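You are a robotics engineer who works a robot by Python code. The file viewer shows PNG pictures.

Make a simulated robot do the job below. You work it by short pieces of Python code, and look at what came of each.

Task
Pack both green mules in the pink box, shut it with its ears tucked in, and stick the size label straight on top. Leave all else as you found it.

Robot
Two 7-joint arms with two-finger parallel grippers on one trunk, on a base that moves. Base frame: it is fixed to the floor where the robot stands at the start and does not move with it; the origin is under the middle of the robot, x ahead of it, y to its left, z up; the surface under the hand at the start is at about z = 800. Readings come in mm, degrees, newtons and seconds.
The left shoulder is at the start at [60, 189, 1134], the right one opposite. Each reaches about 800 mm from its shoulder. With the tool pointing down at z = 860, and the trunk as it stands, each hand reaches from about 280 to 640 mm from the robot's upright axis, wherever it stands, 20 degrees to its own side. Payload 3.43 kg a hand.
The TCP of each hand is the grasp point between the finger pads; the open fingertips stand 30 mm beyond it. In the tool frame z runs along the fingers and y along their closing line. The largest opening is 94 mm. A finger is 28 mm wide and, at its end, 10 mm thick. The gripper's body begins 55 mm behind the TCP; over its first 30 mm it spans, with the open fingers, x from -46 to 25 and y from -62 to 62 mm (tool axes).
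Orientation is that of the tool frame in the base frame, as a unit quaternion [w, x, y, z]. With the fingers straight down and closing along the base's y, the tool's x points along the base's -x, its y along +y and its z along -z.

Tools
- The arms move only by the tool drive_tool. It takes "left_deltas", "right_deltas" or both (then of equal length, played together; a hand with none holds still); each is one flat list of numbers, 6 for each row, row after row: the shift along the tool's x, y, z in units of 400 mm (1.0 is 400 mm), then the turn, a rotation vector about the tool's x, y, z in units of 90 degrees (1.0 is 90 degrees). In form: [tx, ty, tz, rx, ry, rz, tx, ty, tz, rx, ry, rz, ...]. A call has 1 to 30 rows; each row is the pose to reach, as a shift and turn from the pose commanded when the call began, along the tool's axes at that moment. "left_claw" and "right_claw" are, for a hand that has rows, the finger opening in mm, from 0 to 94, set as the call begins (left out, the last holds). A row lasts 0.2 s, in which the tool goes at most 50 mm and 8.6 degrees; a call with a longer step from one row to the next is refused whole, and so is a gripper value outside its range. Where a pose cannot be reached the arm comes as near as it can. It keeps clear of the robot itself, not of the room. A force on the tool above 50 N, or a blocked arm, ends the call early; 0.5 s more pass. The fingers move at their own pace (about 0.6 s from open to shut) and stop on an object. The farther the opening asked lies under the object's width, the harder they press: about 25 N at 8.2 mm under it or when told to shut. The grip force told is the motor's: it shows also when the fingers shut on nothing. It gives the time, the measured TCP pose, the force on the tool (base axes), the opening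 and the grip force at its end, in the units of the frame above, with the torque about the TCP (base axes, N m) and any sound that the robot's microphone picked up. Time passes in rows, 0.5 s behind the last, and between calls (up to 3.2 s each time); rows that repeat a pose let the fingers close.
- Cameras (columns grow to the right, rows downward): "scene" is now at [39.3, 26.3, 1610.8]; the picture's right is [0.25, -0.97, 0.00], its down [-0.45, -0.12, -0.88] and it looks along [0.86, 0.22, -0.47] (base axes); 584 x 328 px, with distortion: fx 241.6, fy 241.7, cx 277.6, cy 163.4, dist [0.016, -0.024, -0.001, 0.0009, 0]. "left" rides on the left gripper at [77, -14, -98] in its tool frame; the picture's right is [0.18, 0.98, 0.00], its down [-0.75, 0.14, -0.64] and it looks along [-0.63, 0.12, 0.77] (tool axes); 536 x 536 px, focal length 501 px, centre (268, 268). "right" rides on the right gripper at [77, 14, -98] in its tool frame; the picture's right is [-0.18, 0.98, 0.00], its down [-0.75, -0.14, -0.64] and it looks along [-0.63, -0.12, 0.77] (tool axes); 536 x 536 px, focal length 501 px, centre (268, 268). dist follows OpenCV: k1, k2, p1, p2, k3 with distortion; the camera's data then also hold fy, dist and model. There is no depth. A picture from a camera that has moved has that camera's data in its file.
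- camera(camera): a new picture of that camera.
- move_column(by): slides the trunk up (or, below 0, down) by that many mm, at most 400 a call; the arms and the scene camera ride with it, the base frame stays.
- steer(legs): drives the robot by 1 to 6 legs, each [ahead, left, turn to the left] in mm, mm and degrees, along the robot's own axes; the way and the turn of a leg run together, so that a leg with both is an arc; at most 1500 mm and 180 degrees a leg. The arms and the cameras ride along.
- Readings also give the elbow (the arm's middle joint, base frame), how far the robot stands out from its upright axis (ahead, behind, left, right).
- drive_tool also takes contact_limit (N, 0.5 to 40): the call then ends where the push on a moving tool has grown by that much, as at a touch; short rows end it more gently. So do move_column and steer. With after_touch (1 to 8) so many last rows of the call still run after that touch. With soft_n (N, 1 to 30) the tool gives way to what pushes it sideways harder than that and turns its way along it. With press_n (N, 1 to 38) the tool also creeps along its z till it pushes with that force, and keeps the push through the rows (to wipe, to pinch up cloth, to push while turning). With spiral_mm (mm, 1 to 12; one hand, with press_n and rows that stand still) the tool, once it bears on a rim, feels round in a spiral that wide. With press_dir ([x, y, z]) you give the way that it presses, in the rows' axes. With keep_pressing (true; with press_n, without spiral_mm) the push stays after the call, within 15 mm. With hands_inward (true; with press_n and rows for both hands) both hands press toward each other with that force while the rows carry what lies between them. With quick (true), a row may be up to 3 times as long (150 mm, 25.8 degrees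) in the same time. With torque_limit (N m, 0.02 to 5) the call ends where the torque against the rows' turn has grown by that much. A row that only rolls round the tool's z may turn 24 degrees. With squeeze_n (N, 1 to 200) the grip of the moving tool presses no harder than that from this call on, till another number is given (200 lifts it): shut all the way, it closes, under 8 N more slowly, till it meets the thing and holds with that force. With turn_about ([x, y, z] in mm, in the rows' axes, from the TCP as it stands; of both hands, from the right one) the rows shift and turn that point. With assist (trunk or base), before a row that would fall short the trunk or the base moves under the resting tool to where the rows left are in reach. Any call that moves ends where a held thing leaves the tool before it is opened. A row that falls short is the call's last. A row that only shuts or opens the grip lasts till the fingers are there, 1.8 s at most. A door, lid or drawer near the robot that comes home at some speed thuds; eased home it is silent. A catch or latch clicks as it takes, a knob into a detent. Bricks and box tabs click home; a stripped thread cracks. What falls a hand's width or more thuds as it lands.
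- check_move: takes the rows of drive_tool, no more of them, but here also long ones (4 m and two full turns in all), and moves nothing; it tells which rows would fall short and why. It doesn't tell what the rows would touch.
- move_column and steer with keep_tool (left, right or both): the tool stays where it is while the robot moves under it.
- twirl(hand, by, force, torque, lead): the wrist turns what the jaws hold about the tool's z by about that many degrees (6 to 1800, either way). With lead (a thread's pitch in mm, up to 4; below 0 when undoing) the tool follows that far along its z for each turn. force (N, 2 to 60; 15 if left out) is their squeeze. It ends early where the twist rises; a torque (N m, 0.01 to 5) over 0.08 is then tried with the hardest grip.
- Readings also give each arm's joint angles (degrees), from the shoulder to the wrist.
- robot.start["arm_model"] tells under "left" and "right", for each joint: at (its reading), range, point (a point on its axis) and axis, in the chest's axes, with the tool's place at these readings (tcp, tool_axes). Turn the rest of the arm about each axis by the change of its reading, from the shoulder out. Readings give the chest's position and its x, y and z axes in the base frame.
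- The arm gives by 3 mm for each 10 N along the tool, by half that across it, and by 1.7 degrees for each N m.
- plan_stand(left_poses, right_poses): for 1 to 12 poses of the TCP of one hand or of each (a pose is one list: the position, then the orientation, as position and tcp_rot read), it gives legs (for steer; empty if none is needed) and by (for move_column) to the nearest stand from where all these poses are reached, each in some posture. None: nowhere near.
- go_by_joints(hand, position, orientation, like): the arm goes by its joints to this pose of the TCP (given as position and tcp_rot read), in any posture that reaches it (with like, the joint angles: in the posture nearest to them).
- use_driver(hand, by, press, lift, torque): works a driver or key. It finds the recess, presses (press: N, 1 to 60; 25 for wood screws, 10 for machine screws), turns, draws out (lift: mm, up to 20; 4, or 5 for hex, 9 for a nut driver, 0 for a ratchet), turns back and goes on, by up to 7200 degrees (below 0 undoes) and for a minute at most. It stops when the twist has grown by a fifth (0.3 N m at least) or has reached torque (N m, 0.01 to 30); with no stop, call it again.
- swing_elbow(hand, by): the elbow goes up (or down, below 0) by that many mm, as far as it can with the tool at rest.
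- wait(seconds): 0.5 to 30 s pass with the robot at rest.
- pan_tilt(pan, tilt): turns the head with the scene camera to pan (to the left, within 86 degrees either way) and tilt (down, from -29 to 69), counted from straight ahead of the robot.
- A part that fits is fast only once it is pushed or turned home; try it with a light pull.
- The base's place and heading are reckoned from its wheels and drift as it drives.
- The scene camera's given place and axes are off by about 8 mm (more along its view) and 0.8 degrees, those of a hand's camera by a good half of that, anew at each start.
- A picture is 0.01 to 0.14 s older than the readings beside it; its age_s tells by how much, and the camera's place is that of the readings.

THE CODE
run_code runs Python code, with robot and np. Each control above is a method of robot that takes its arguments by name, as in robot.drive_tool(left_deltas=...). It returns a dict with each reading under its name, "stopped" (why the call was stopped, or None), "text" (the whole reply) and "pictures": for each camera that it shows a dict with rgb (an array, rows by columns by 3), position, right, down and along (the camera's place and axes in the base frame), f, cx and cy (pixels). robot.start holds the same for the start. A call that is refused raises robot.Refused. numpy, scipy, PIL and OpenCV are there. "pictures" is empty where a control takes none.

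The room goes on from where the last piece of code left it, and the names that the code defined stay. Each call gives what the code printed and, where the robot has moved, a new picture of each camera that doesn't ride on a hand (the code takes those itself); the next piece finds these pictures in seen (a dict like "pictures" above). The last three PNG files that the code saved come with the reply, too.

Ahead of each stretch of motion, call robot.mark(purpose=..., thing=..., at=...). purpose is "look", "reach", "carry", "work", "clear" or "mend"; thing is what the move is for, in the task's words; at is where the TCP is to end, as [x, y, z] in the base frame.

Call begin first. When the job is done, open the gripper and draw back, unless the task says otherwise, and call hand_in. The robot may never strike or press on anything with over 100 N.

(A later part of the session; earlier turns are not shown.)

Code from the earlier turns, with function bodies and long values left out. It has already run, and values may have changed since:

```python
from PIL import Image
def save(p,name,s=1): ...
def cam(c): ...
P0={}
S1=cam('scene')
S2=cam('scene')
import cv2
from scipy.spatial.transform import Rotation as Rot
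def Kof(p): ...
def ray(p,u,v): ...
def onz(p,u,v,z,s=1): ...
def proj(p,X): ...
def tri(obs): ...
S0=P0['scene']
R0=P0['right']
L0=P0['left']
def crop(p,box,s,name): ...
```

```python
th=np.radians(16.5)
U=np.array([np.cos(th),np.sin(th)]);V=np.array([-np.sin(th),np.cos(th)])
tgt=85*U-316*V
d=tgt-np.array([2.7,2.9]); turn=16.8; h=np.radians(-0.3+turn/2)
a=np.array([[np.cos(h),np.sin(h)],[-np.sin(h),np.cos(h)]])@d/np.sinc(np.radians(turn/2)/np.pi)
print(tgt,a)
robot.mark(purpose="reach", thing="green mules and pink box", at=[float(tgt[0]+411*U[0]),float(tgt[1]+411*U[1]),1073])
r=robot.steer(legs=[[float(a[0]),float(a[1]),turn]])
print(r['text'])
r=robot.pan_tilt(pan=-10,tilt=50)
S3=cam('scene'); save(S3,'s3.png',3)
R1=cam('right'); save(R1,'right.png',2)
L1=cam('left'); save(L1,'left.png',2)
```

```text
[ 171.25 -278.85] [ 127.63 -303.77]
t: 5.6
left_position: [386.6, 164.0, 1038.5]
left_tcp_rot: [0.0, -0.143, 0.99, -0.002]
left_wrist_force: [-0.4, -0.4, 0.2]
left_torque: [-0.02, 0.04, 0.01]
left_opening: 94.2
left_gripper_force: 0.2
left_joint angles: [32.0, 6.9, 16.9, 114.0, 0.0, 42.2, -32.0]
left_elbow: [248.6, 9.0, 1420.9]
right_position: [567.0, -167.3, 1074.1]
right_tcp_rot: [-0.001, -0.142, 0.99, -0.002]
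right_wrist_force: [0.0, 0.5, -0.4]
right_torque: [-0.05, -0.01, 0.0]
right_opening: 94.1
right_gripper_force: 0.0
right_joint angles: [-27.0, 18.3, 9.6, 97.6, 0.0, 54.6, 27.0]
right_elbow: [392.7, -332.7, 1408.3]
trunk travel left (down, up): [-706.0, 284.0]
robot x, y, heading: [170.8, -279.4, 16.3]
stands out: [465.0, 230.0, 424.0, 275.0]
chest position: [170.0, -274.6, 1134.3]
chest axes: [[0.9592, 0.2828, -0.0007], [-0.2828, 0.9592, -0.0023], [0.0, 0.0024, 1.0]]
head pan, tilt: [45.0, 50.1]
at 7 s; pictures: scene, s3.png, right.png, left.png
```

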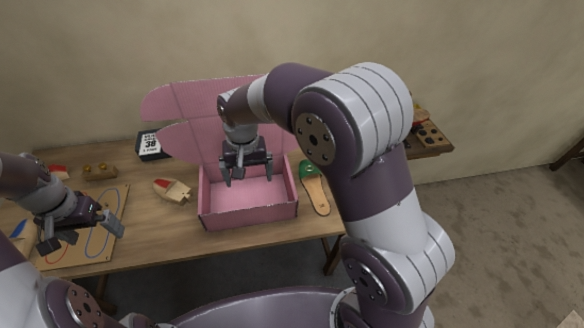

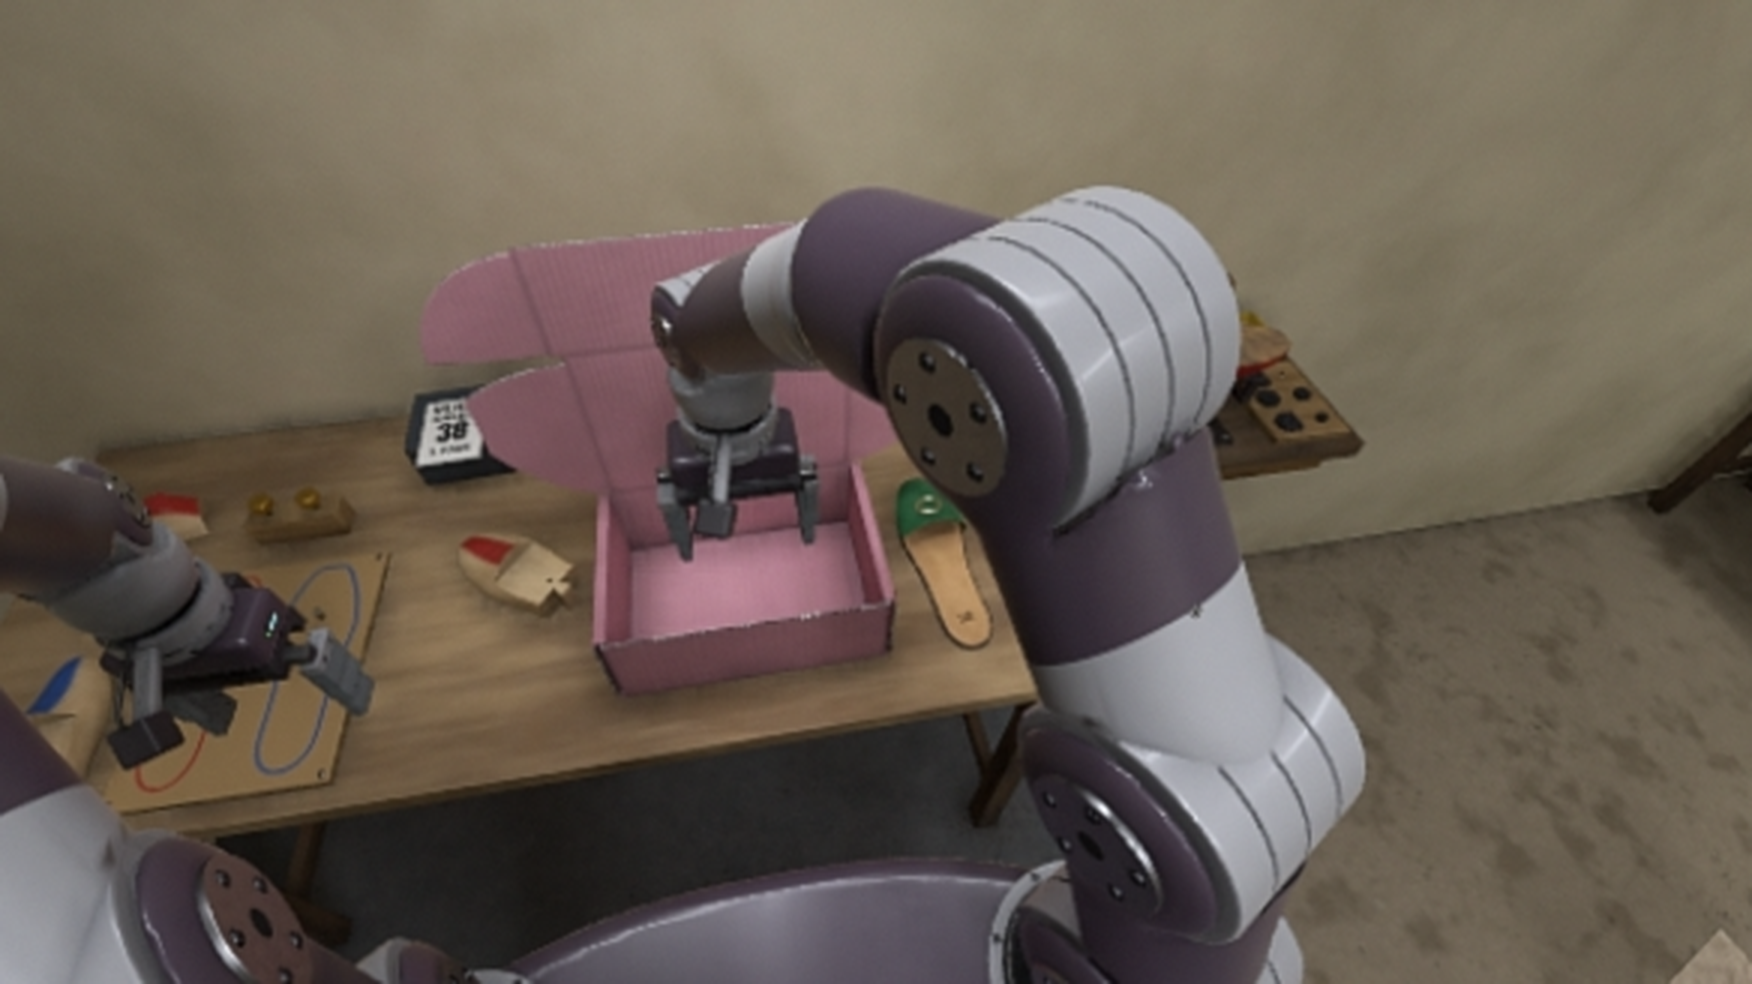

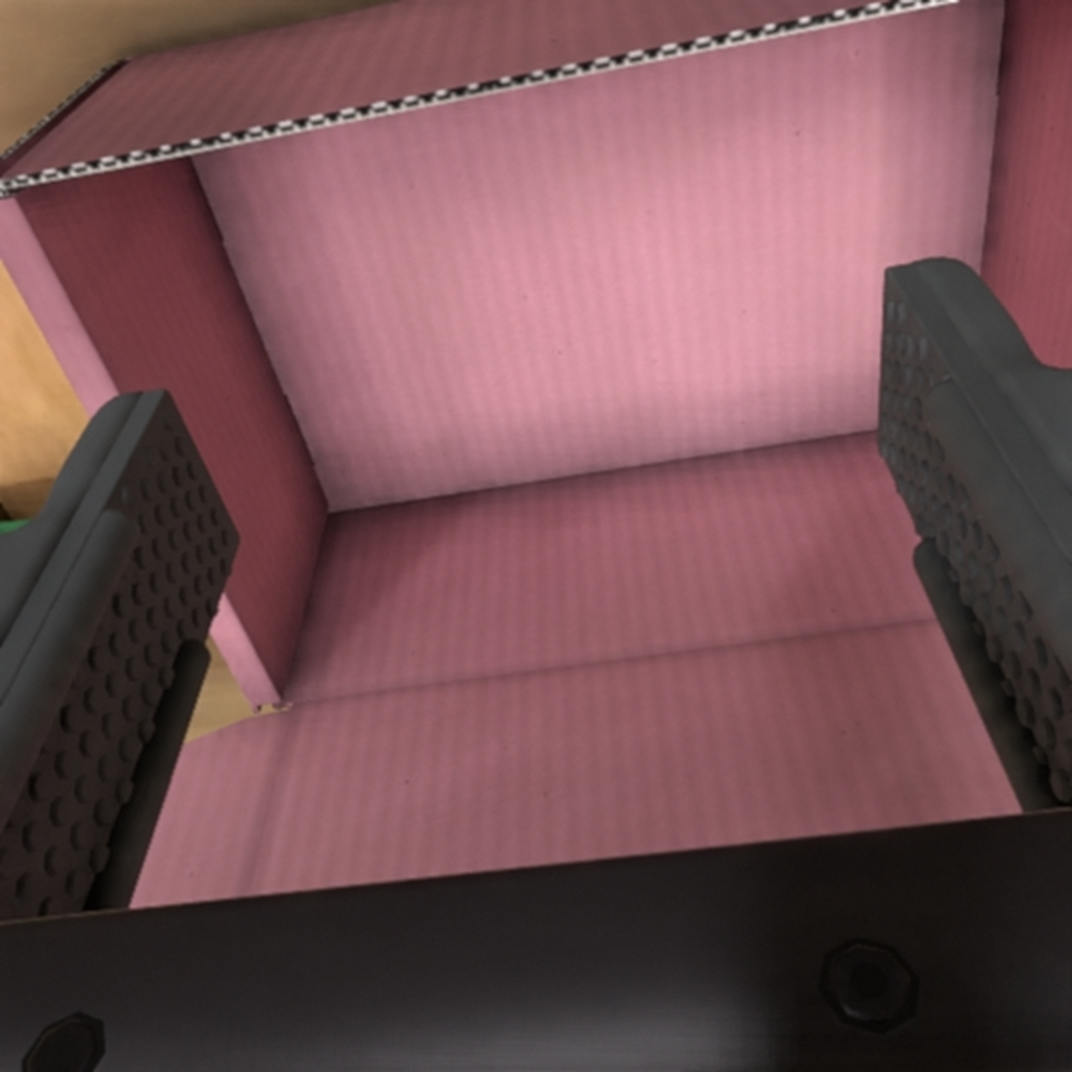

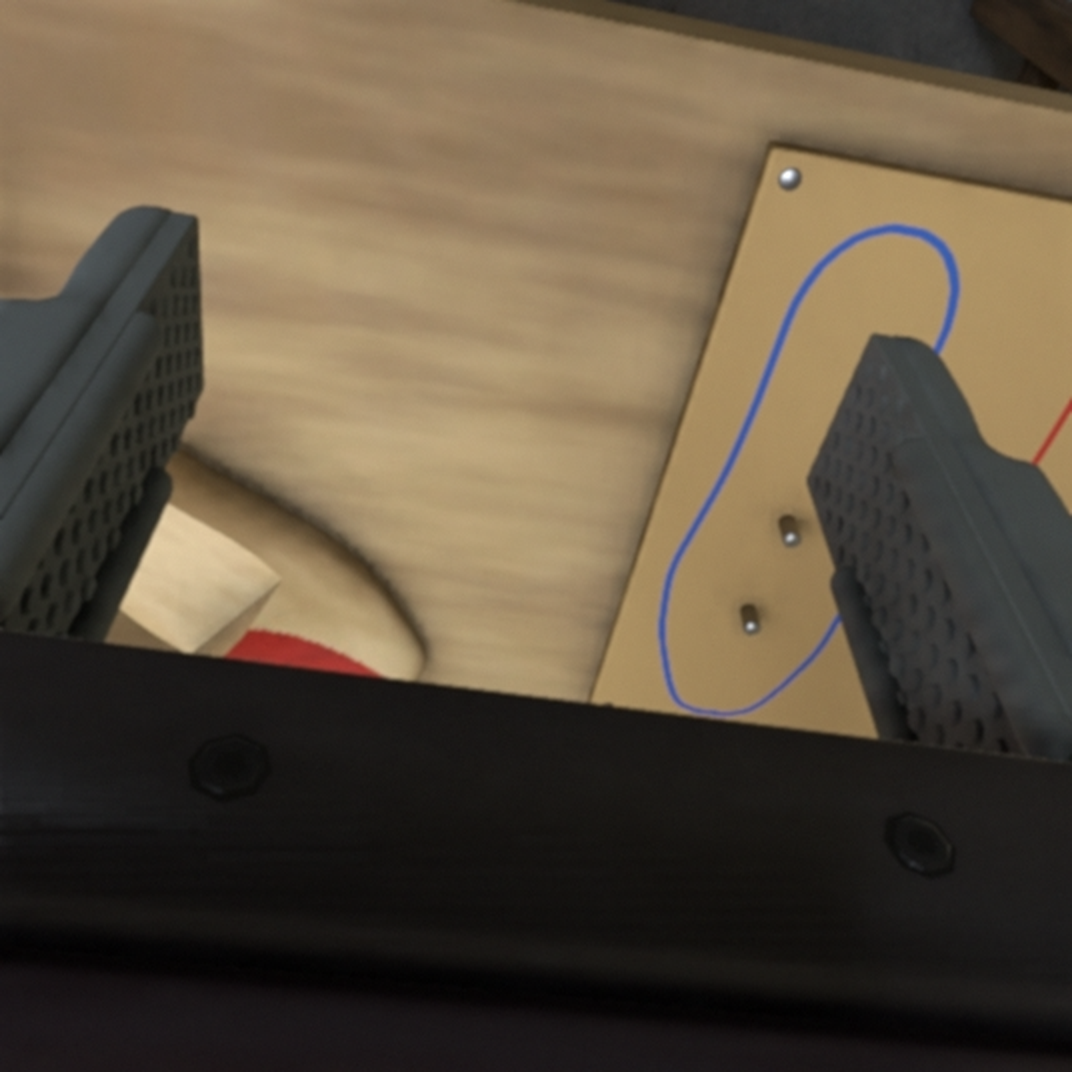

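```python
WO=np.array([170.8,-279.4,0.]); WR=Rot.from_euler('z',16.5,degrees=True)
def toW(X): return WR.inv().apply(np.array(X,float)-WO)
def toB(X): return WR.apply(np.array(X,float))+WO
def Wp(p):
    q=dict(p); q['position']=toW(p['position'])
    for k in ('right','down','along'): q[k]=WR.inv().apply(np.array(p[k],float))
    return q
def camW(c): return Wp(cam(c))
s0,s1,s2,s3,r0,r1,l0,l1=[Wp(p) for p in (S0,S1,S2,S3,R0,R1,L0,L1)]
print('floor BR',tri([(r0,257,777,2),(r1,329,513,2)]))
print('board screw',tri([(l0,195,145,2),(l1,789,178,2)]))
print('board corner',tri([(l0,165,120,2),(l1,771,146,2)]))
print('pin',tri([(l0,417,492,2),(l1,791,537,2)]),tri([(l0,440,587,2),(l1,751,626,2)]))
print('flap TL',tri([(s0,981,521,3),(s1,422,220,3),(s2,1497,295,3),(s3,511,249,3)]))
print('ear tip',tri([(s0,873,608,3),(s1,353,363,3),(s2,1286,358,3),(s3,426,363,3)]))
print('lid TL',tri([(s0,973,614,3),(s2,1417,412,3),(s3,562,362,3)]))
print('wing tip',tri([(s0,882,645,3),(s1,396,400,3),(s2,1277,402,3),(s3,466,400,3)]))
print('FL bottom',tri([(s0,985,971,3),(s1,641,617,3),(s2,1224,729,3),(r0,560,289,2),(s3,619,695,3)]))
print('FL top',tri([(s1,624,567,3),(s2,1270,686,3),(r0,568,461,2),(s3,594,646,3)]))
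print('FR top',tri([(s2,1632,838,3),(s3,895,602,3)]))
print('BR top inner',tri([(s2,1607,655,3),(s3,852,466,3),(r1,281,703,2)]))
print('label FL',tri([(s0,760,705,3),(s1,306,529,3),(s2,1095,421,3),(s3,416,467,3)]))
print('label BL',tri([(s0,760,646,3),(s1,274,477,3),(s2,1113,367,3),(s3,427,403,3)]))
print('disp FL bottom',tri([(s0,748,723,3),(s1,312,555,3),(s2,1075,435,3),(s3,427,485,3)]))
print('38',tri([(s2,1649,888,3),(s3,965,617,3)]),'buckle',tri([(s2,1648,741,3),(s3,929,505,3)]))
for z in (915,920):
    print(z,[onz(r1,u,v,z,2) for u,v in [(281,703),(254,706),(18,197),(0,188),(955,0)]],[onz(r0,u,v,z,2) for u,v in [(570,460),(781,806),(752,815),(543,478)]])
print([onz(r1,u,v,803,2) for u,v in [(329,513),(876,431),(980,270),(998,60),(192,160),(128,61)]])
```

```text
floor BR (array([ 596.9, -139.3,  813.2]), [0.8, 0.8])
board screw (array([363.6, 453.8, 806.4]), [0.9, 0.9])
board corner (array([355.9, 445.5, 802.9]), [0.8, 0.8])
pin (array([503.2, 502.5, 817.3]), [1.3, 1.3]) (array([556.6, 503. , 816.6]), [1.7, 1.7])
flap TL (array([ 587.9,  156.9, 1245.7]), [3.4, 5.1, 4.9, 3.1])
ear tip (array([ 583.7,  263.6, 1145.7]), [5.1, 5.9, 4.6, 3.1])
lid TL (array([ 587.8,  148.9, 1127.3]), [6.7, 5.9, 2.5])
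wing tip (array([ 589.9,  250. , 1090.9]), [6.3, 4.2, 5.6, 4.3])
FL bottom (array([388.3, 159.5, 833.2]), [7.7, 5.2, 2.5, 2.5, 2.9])
FL top (array([390.6, 158.8, 938.4]), [2.3, 4.3, 1.7, 3.2])
FR top (array([ 389.7, -139.9,  936.6]), [2.8, 2.8])
BR top inner (array([ 575.4, -129.6,  943.4]), [4.0, 1.3, 3.5])
label FL (array([710.3, 401.5, 891.4]), [6.4, 5.4, 3.9, 3.8])
label BL (array([830.9, 408.4, 889.9]), [3.4, 2.3, 2.9, 4.0])
disp FL bottom (array([743.9, 422.2, 823. ]), [6.2, 3.8, 4.3, 3.0])
38 (array([ 416.5, -236.3,  833.2]), [2.3, 2.3]) buckle (array([ 566.9, -230.7,  856.6]), [3.0, 3.0])
915 [array([ 609.86, -145.48,  915.  ]), array([ 609.6 , -156.41,  915.  ]), array([ 407.69, -143.73,  915.  ]), array([ 404.65, -147.1 ,  915.  ]), array([405.34,  92.05, 915.  ])] [array([407.86, 152.03, 915.  ]), array([613.94, 153.5 , 915.  ]), array([614.56, 140.16, 915.  ]), array([410.28, 141.3 , 915.  ])]
920 [array([ 604.51, -142.5 ,  920.  ]), array([ 604.26, -153.21,  920.  ]), array([ 406.28, -140.78,  920.  ]), array([ 403.3 , -144.08,  920.  ]), array([403.97,  90.41, 920.  ])] [array([404.58, 153.48, 920.  ]), array([606.66, 154.92, 920.  ]), array([607.26, 141.84, 920.  ]), array([406.96, 142.95, 920.  ])]
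[array([ 605.3 , -143.35,  803.  ]), array([605.66, 107.89, 803.  ]), array([535.98, 145.84, 803.  ]), array([457.73, 144.81, 803.  ]), array([ 438.44, -140.41,  803.  ]), array([ 402.63, -148.44,  803.  ])]
at 7 s; pictures: none, as the robot has not moved
```

```python
from scipy.spatial.transform import Slerp
from scipy.interpolate import PchipInterpolator
ST={}
def upd(r):
    for k,v in r.items():
        if k!='pictures': ST[k]=v
    return r
upd(r)
def pose(h):
    q=ST[h+'_tcp_rot']; return toW(ST[h+'_position']), WR.inv()*Rot.from_quat([q[1],q[2],q[3],q[0]])
DOWN=Rot.from_matrix(np.array([[-1,0,0],[0,1,0],[0,0,-1.]]))
def Rx(a): return Rot.from_euler('x',a,degrees=True)
def Ry(a): return Rot.from_euler('y',a,degrees=True)
def Rz(a): return Rot.from_euler('z',a,degrees=True)
def frame(z,y):
    z=np.array(z,float);z/=np.linalg.norm(z);y=np.array(y,float);y-=z*(y@z);y/=np.linalg.norm(y)
    return Rot.from_matrix(np.stack([np.cross(y,z),y,z],1))
def sample(paths,v=40,w=7.5,ease=True,smooth=True,n=None):
    # paths: {hand:[(pos,Rot),...]} incl. start
    m=len(next(iter(paths.values())))
    c=[max(max(np.linalg.norm(np.array(P[i+1][0],float)-P[i][0])/v,np.degrees((P[i][1].inv()*P[i+1][1]).magnitude())/w) for P in paths.values())+1e-3 for i in range(m-1)]
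    s=np.r_[0,np.cumsum(c)]
    N=n or int(np.ceil(s[-1]+(1.5 if ease else 0)))
    while True:
        wts=np.ones(N)
        if ease and N>=3:
            wts[0]=wts[-1]=.45
            if N>=6: wts[1]=wts[-2]=.85
        t=np.minimum(np.cumsum(wts)/wts.sum()*s[-1],s[-1])
        out={};ok=True
        for h,P in paths.items():
            X=np.array([p[0] for p in P],float)
            pos=PchipInterpolator(s,X)(t) if (smooth and m>2) else np.stack([np.interp(t,s,X[:,k]) for k in range(3)],1)
            R=Slerp(s,Rot.concatenate([p[1] for p in P]))(t)
            out[h]=[(pos[i],R[i]) for i in range(N)]
            seq=[P[0]]+out[h]
            for a,b in zip(seq[:-1],seq[1:]):
                if np.linalg.norm(b[0]-a[0])>49 or np.degrees((a[1].inv()*b[1]).magnitude())>8.45: ok=False
        if ok: return out
        N+=1
def rows(start,seq):
    p0,R0_=start; o=[]
    for p,R in seq:
        o+=list(R0_.inv().apply(np.array(p,float)-p0)/400)+list((R0_.inv()*R).as_rotvec()/(np.pi/2))
    return [float(x) for x in o]
CMD={}
def brief(r,hs=('left','right')):
    print('t',r.get('t'),'stopped:',r.get('stopped'))
    for h in hs:
        p,R=pose(h); M=R.as_matrix()
        print(h,'p',p.round(1),'z',M[:,2].round(2),'y',M[:,1].round(2),'F',WR.inv().apply(ST[h+'_wrist_force']).round(1),'T',WR.inv().apply(ST[h+'_torque']).round(2),'open',ST[h+'_opening'],'grip',ST[h+'_gripper_force'],'q',ST[h+'_joint angles'])
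    known=('t:','left_','right_','trunk travel','robot x','stands out','chest ','head pan')
    for l in r['text'].split('\n'):
        if not l.startswith(known): print('  >>',l)
def go(left=None,right=None,lc=None,rc=None,v=40,w=7.5,ease=True,smooth=True,hold=0,check=False,usecmd=False,n=None,quiet=False,**kw):
    paths={};start={}
    for h,P in (('left',left),('right',right)):
        if P is not None:
            start[h]=CMD[h] if (usecmd and h in CMD) else pose(h)
            paths[h]=[start[h]]+[(np.array(p,float),R) for p,R in P]
    S=sample(paths,v,w,ease,smooth,n)
    for h in S: S[h]+= [S[h][-1]]*hold
    N=len(next(iter(S.values())))
    if check:
        idx=list(range(N)) if N<=30 else sorted(set(np.linspace(0,N-1,30).round().astype(int)))
        r=robot.check_move(**{h+'_deltas':rows(start[h],[S[h][i] for i in idx]) for h in S}); print(N,'rows;',r['text']); return S
    i=0
    k=int(np.ceil(N/np.ceil(N/30)))
    while i<N:
        a={h+'_deltas':rows(start[h],S[h][i:i+k]) for h in S}
        if lc is not None: a['left_claw']=lc
        if rc is not None: a['right_claw']=rc
        r=upd(robot.drive_tool(**a,**kw))
        for h in S: start[h]=S[h][min(i+k,N)-1]; CMD[h]=start[h]
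        i+=k
        if r['stopped']:
            for h in S: CMD.pop(h,None)
            break
    if not quiet or r['stopped']: brief(r,tuple(S))
    return r
def mark(purpose,thing,at): robot.mark(purpose=purpose,thing=thing,at=[float(x) for x in toB(at)])
print(pose('right')[0],pose('left')[0])
T=[((405,-285,1040),DOWN)]
go(right=T,check=True)
mark('reach','green mules',T[-1][0])
go(right=T)
r2=camW('right'); save(r2,'right.png',2)
s4=camW('scene'); save(s4,'s4.png',3)
```

```text
[ 413.68   -6.88 1073.3 ] [ 335.59  363.25 1039.1 ]
9 rows; every row is in reach
t 10.1 stopped: None
right p [ 404.2 -284.8 1042.9] z [-0. -0. -1.] y [ 0.  1. -0.] F [ 0.2 -0.6 -0.3] T [ 0.01 -0.02  0.03] open 94.1 grip 0.1 q [16.0, 13.0, 15.0, 106.4, -0.1, 45.6, -16.0]
  >> right joints allow a turn about the tool's z of: [190.0, -150.0]
at 10 s; pictures: scene, right.png, s4.png
```

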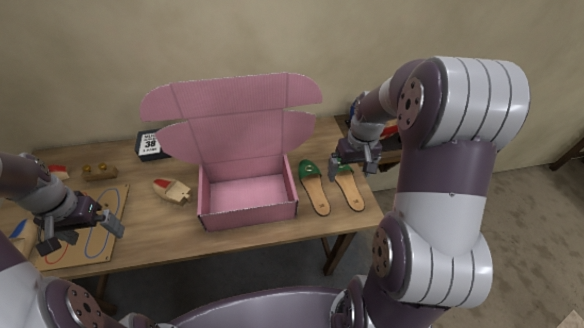

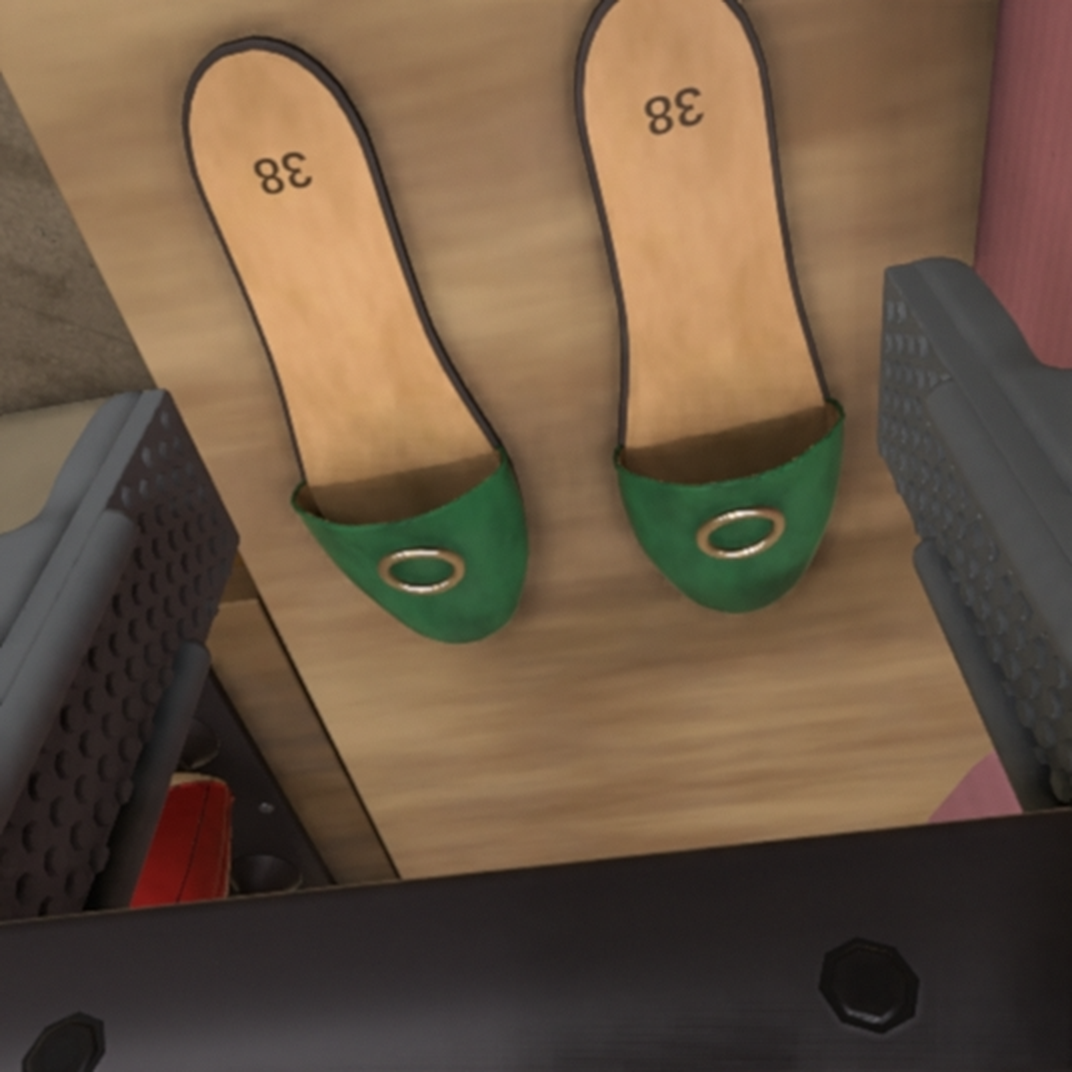

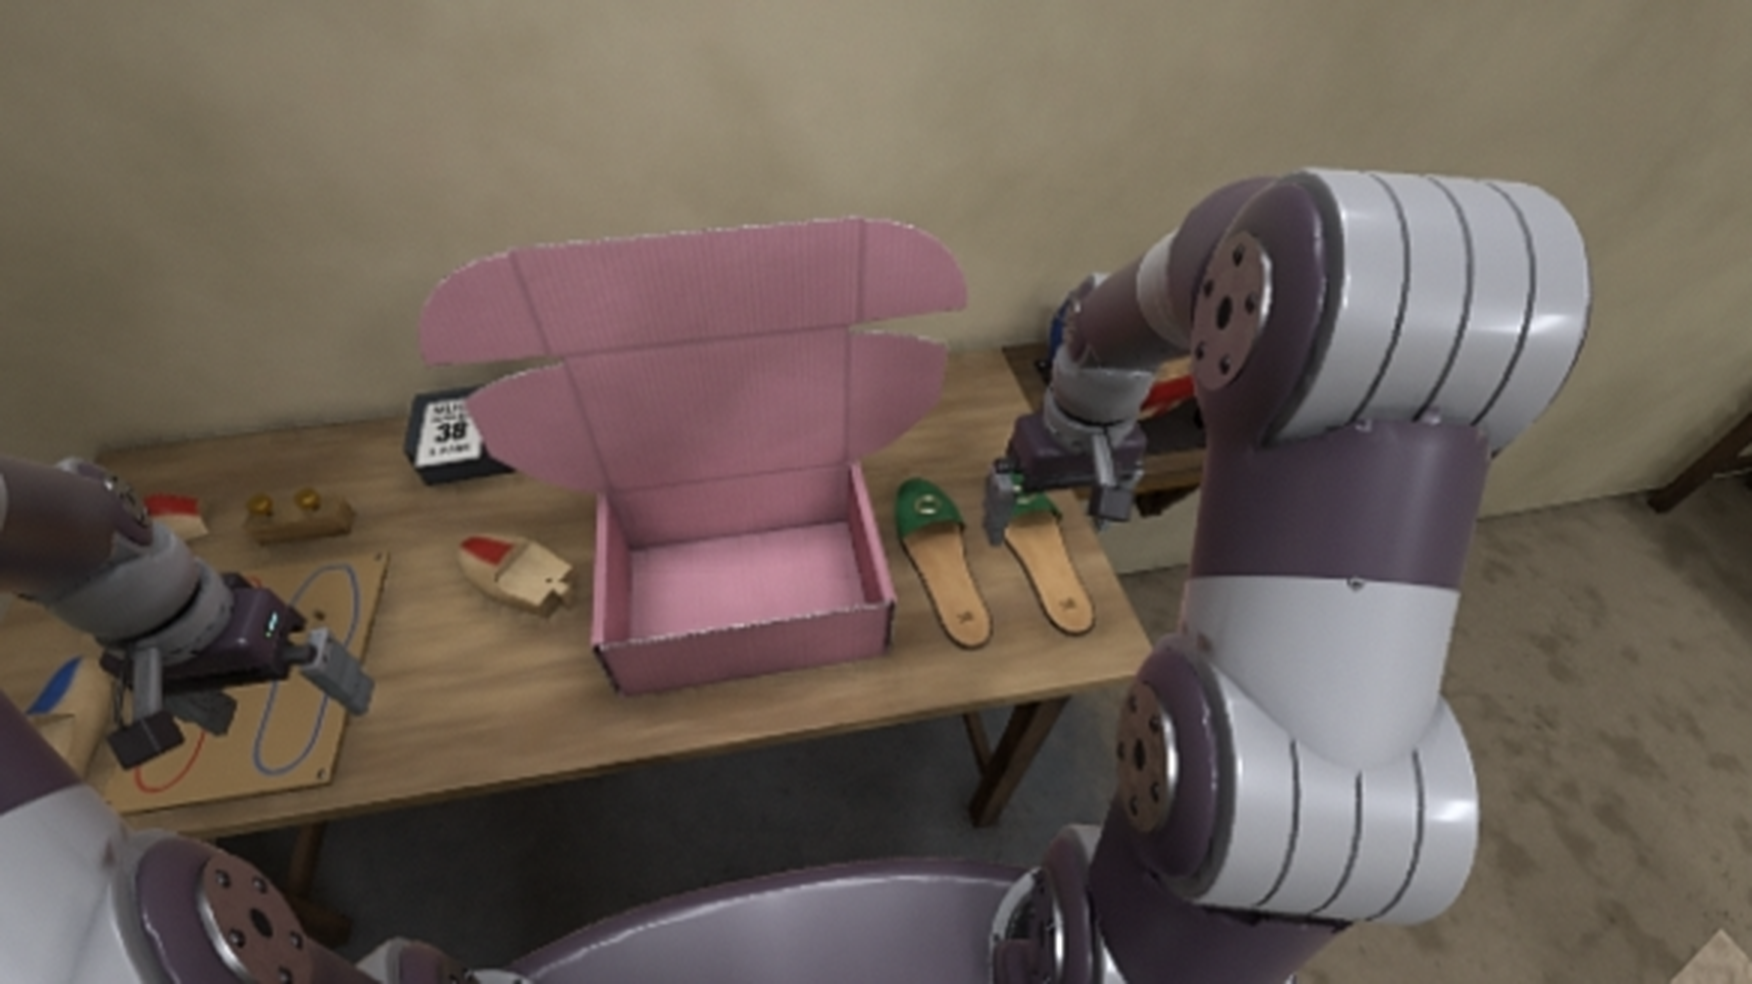

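```python
from PIL import ImageDraw
def ortho(p,O,ex,ey,w,h,s=3,name=None,grid=20,lab=None):
    # image column along ex, row along ey, from origin O (mm)
    a,b=np.meshgrid(np.arange(int(w*s))/s,np.arange(int(h*s))/s)
    X=np.array(O,float)+a[...,None]*np.array(ex,float)+b[...,None]*np.array(ey,float)
    uv=proj(p,X.reshape(-1,3)).reshape(*a.shape,2).astype(np.float32)
    im=Image.fromarray(cv2.remap(p['rgb'],uv[...,0],uv[...,1],cv2.INTER_CUBIC)); d=ImageDraw.Draw(im,'RGBA')
    kx=int(np.argmax(np.abs(ex)));ky=int(np.argmax(np.abs(ey)))
    if grid:
        for t in np.arange(0,w,grid): d.line([(t*s,0),(t*s,h*s)],fill=(0,255,255,70)); d.text((t*s+2,2),'%d'%(O[kx]+t*ex[kx]),fill=(255,255,0))
        for t in np.arange(0,h,grid): d.line([(0,t*s),(w*s,t*s)],fill=(0,255,255,70)); d.text((2,t*s+2),'%d'%(O[ky]+t*ey[ky]),fill=(255,255,0))
    if name: im.save(name)
    return im
def top(p,z,x0,x1,y0,y1,s=3,name=None,grid=20): return ortho(p,(x1,y1,z),(0,-1,0),(-1,0,0),y1-y0,x1-x0,s,name,grid)
top(r2,812,380,700,-440,-140,3,'o1.png')
crop(s4,(130,60,390,245),6,'c1.png')
print('38',tri([(s4,965,617,3),(r2,674,111,2)]),tri([(s4,1067,604,3),(r2,283,173,2)]))
print('buckle',tri([(s4,928,505,3),(r2,741,533,2)]))
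print('table corner',onz(s4,1003,349,800,3),'edge',[onz(r2,u,v,800,2) for u,v in [(0,72),(398,878)]],'box side',[onz(r2,u,v,800,2) for u,v in [(1003,0),(976,260)]])
```

```text
38 (array([ 434.6, -245.7,  803.9]), [0.0, 0.0]) (array([ 433. , -377.8,  797.8]), [1.4, 1.4])
buckle (array([ 589.6, -237.5,  833.9]), [1.3, 1.3])
table corner [ 914.67 -454.86  800.  ] edge [array([ 384.  , -456.29,  800.  ]), array([ 860.29, -458.52,  800.  ])] box side [array([ 421.84, -143.06,  800.  ]), array([ 507.57, -143.56,  800.  ])]
at 10 s; pictures: o1.png, c1.png
```

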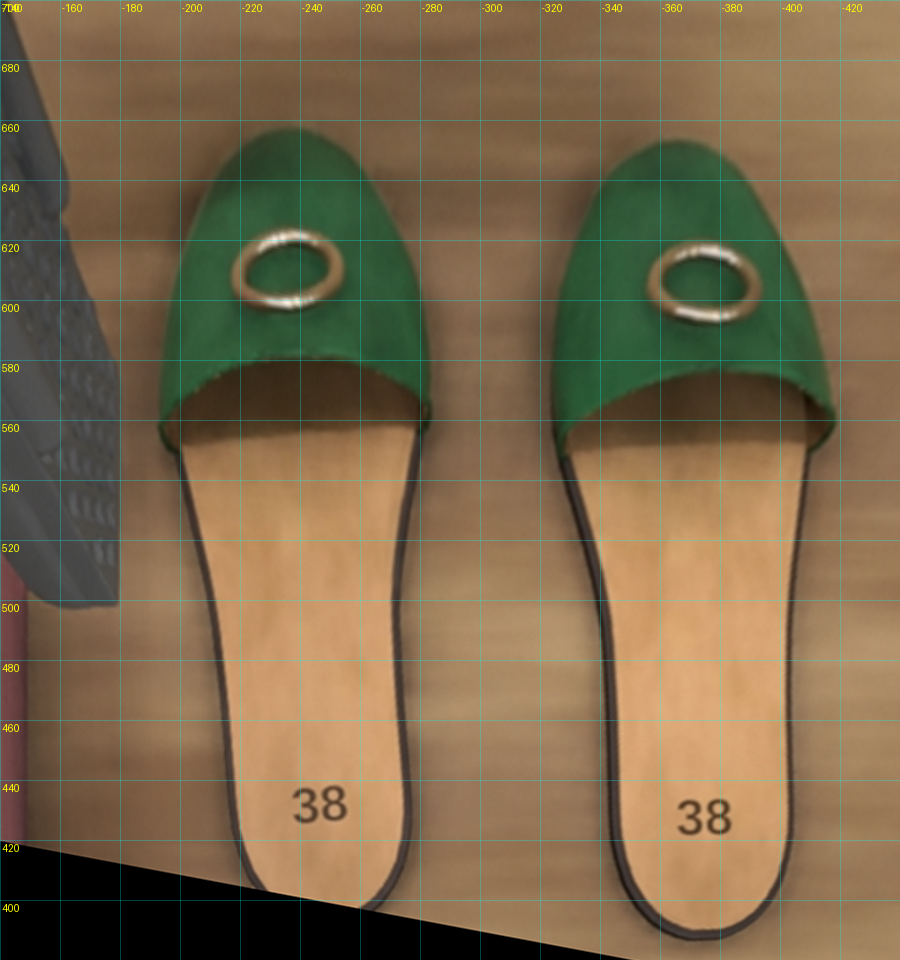

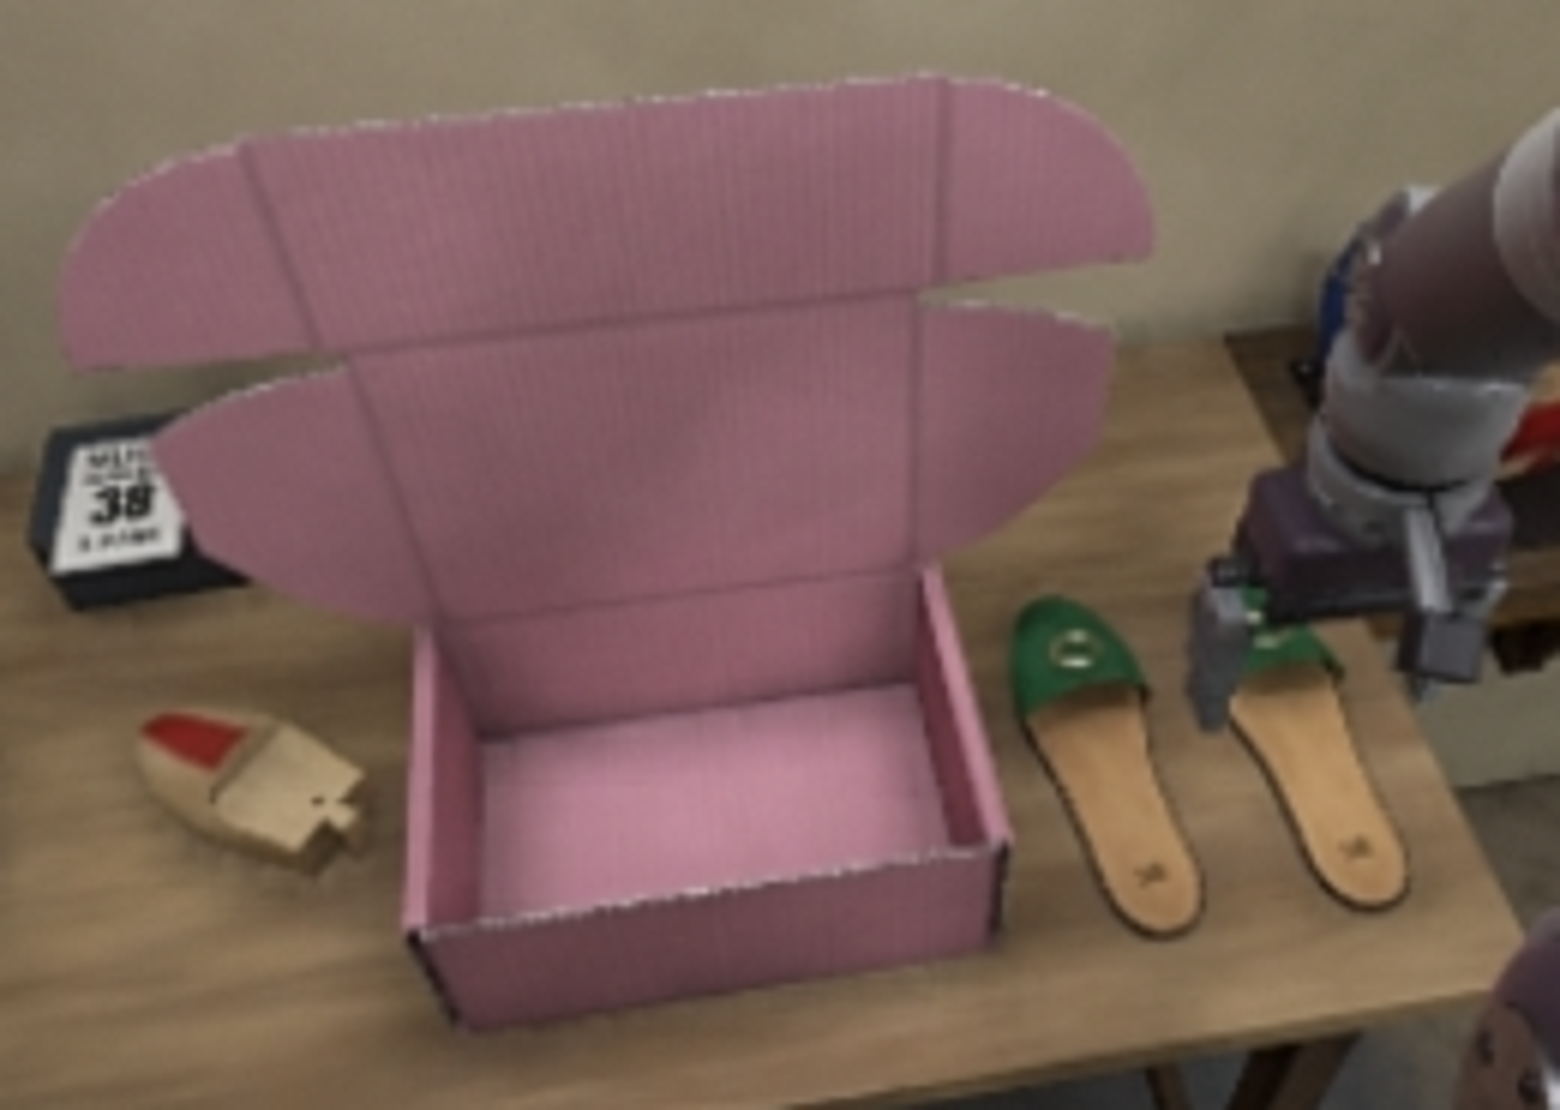

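```python
def camtool(p,h):
    P,R=pose(h); q=dict(p); q['position']=R.inv().apply(p['position']-P)
    for k in ('right','down','along'): q[k]=R.inv().apply(p[k])
    return q
l2=camW('left')
rt=camtool(r2,'right'); lt=camtool(l2,'left')
for c in (rt,lt):
    print(c['position'],c['right'],c['down'],c['along'])
    print((proj(c,[(14,-47,30),(-14,-47,30),(14,47,30),(-14,47,30)])+.5)*2-.5)
def plane_hit(p,u,v,n,d0,s=1):
    o,d=ray(p,(u+.5)/s-.5,(v+.5)/s-.5); n=np.array(n,float); return o+d*(d0-o@n)/(d@n)
for u,v,y in [(163,391,-47),(238,543,-47),(886,269,47),(879,447,47)]: print('R',plane_hit(rt,u,v,(0,1,0),y,2),plane_hit(rt,u,v,(0,0,1),30,2))
for u,v,y in [(197,217,-47),(203,385,-47),(876,335,47),(808,482,47)]: print('L',plane_hit(lt,u,v,(0,1,0),y,2),plane_hit(lt,u,v,(0,0,1),30,2))
crop(r0,(230,120,330,260),8,'c1.png')
crop(r1,(0,10,100,120),9,'c2.png')
crop(r0,(350,370,420,430),12,'c3.png')
```

```text
[ 77.96  14.06 -98.45] [-0.18  0.98 -0.  ] [-0.75 -0.14 -0.64] [-0.63 -0.12  0.77]
[[203.29 361.45]
 [270.48 509.71]
 [862.09 249.29]
 [857.91 421.09]]
[ 75.75 -13.82 -97.7 ] [ 0.18  0.98 -0.  ] [-0.75  0.14 -0.64] [-0.63  0.12  0.77]
[[201.92 235.35]
 [206.75 411.28]
 [870.14 350.22]
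 [801.81 501.32]]
R [ 18.08 -47.    15.33] [ 10.36 -54.87  30.  ]
R [ -8.65 -47.    15.34] [-19.81 -54.87  30.  ]
R [16.64 47.   18.32] [10.5  50.29 30.  ]
R [-10.54  47.    18.18] [-19.51  50.34  30.  ]
L [ 17.42 -47.    27.88] [ 16.44 -47.56  30.  ]
L [ -8.36 -47.    28.37] [ -9.45 -47.43  30.  ]
L [16.33 47.   30.27] [16.45 46.87 30.  ]
L [-10.67  47.    30.81] [-10.13  46.62  30.  ]
at 10 s; pictures: c1.png, c2.png, c3.png
```

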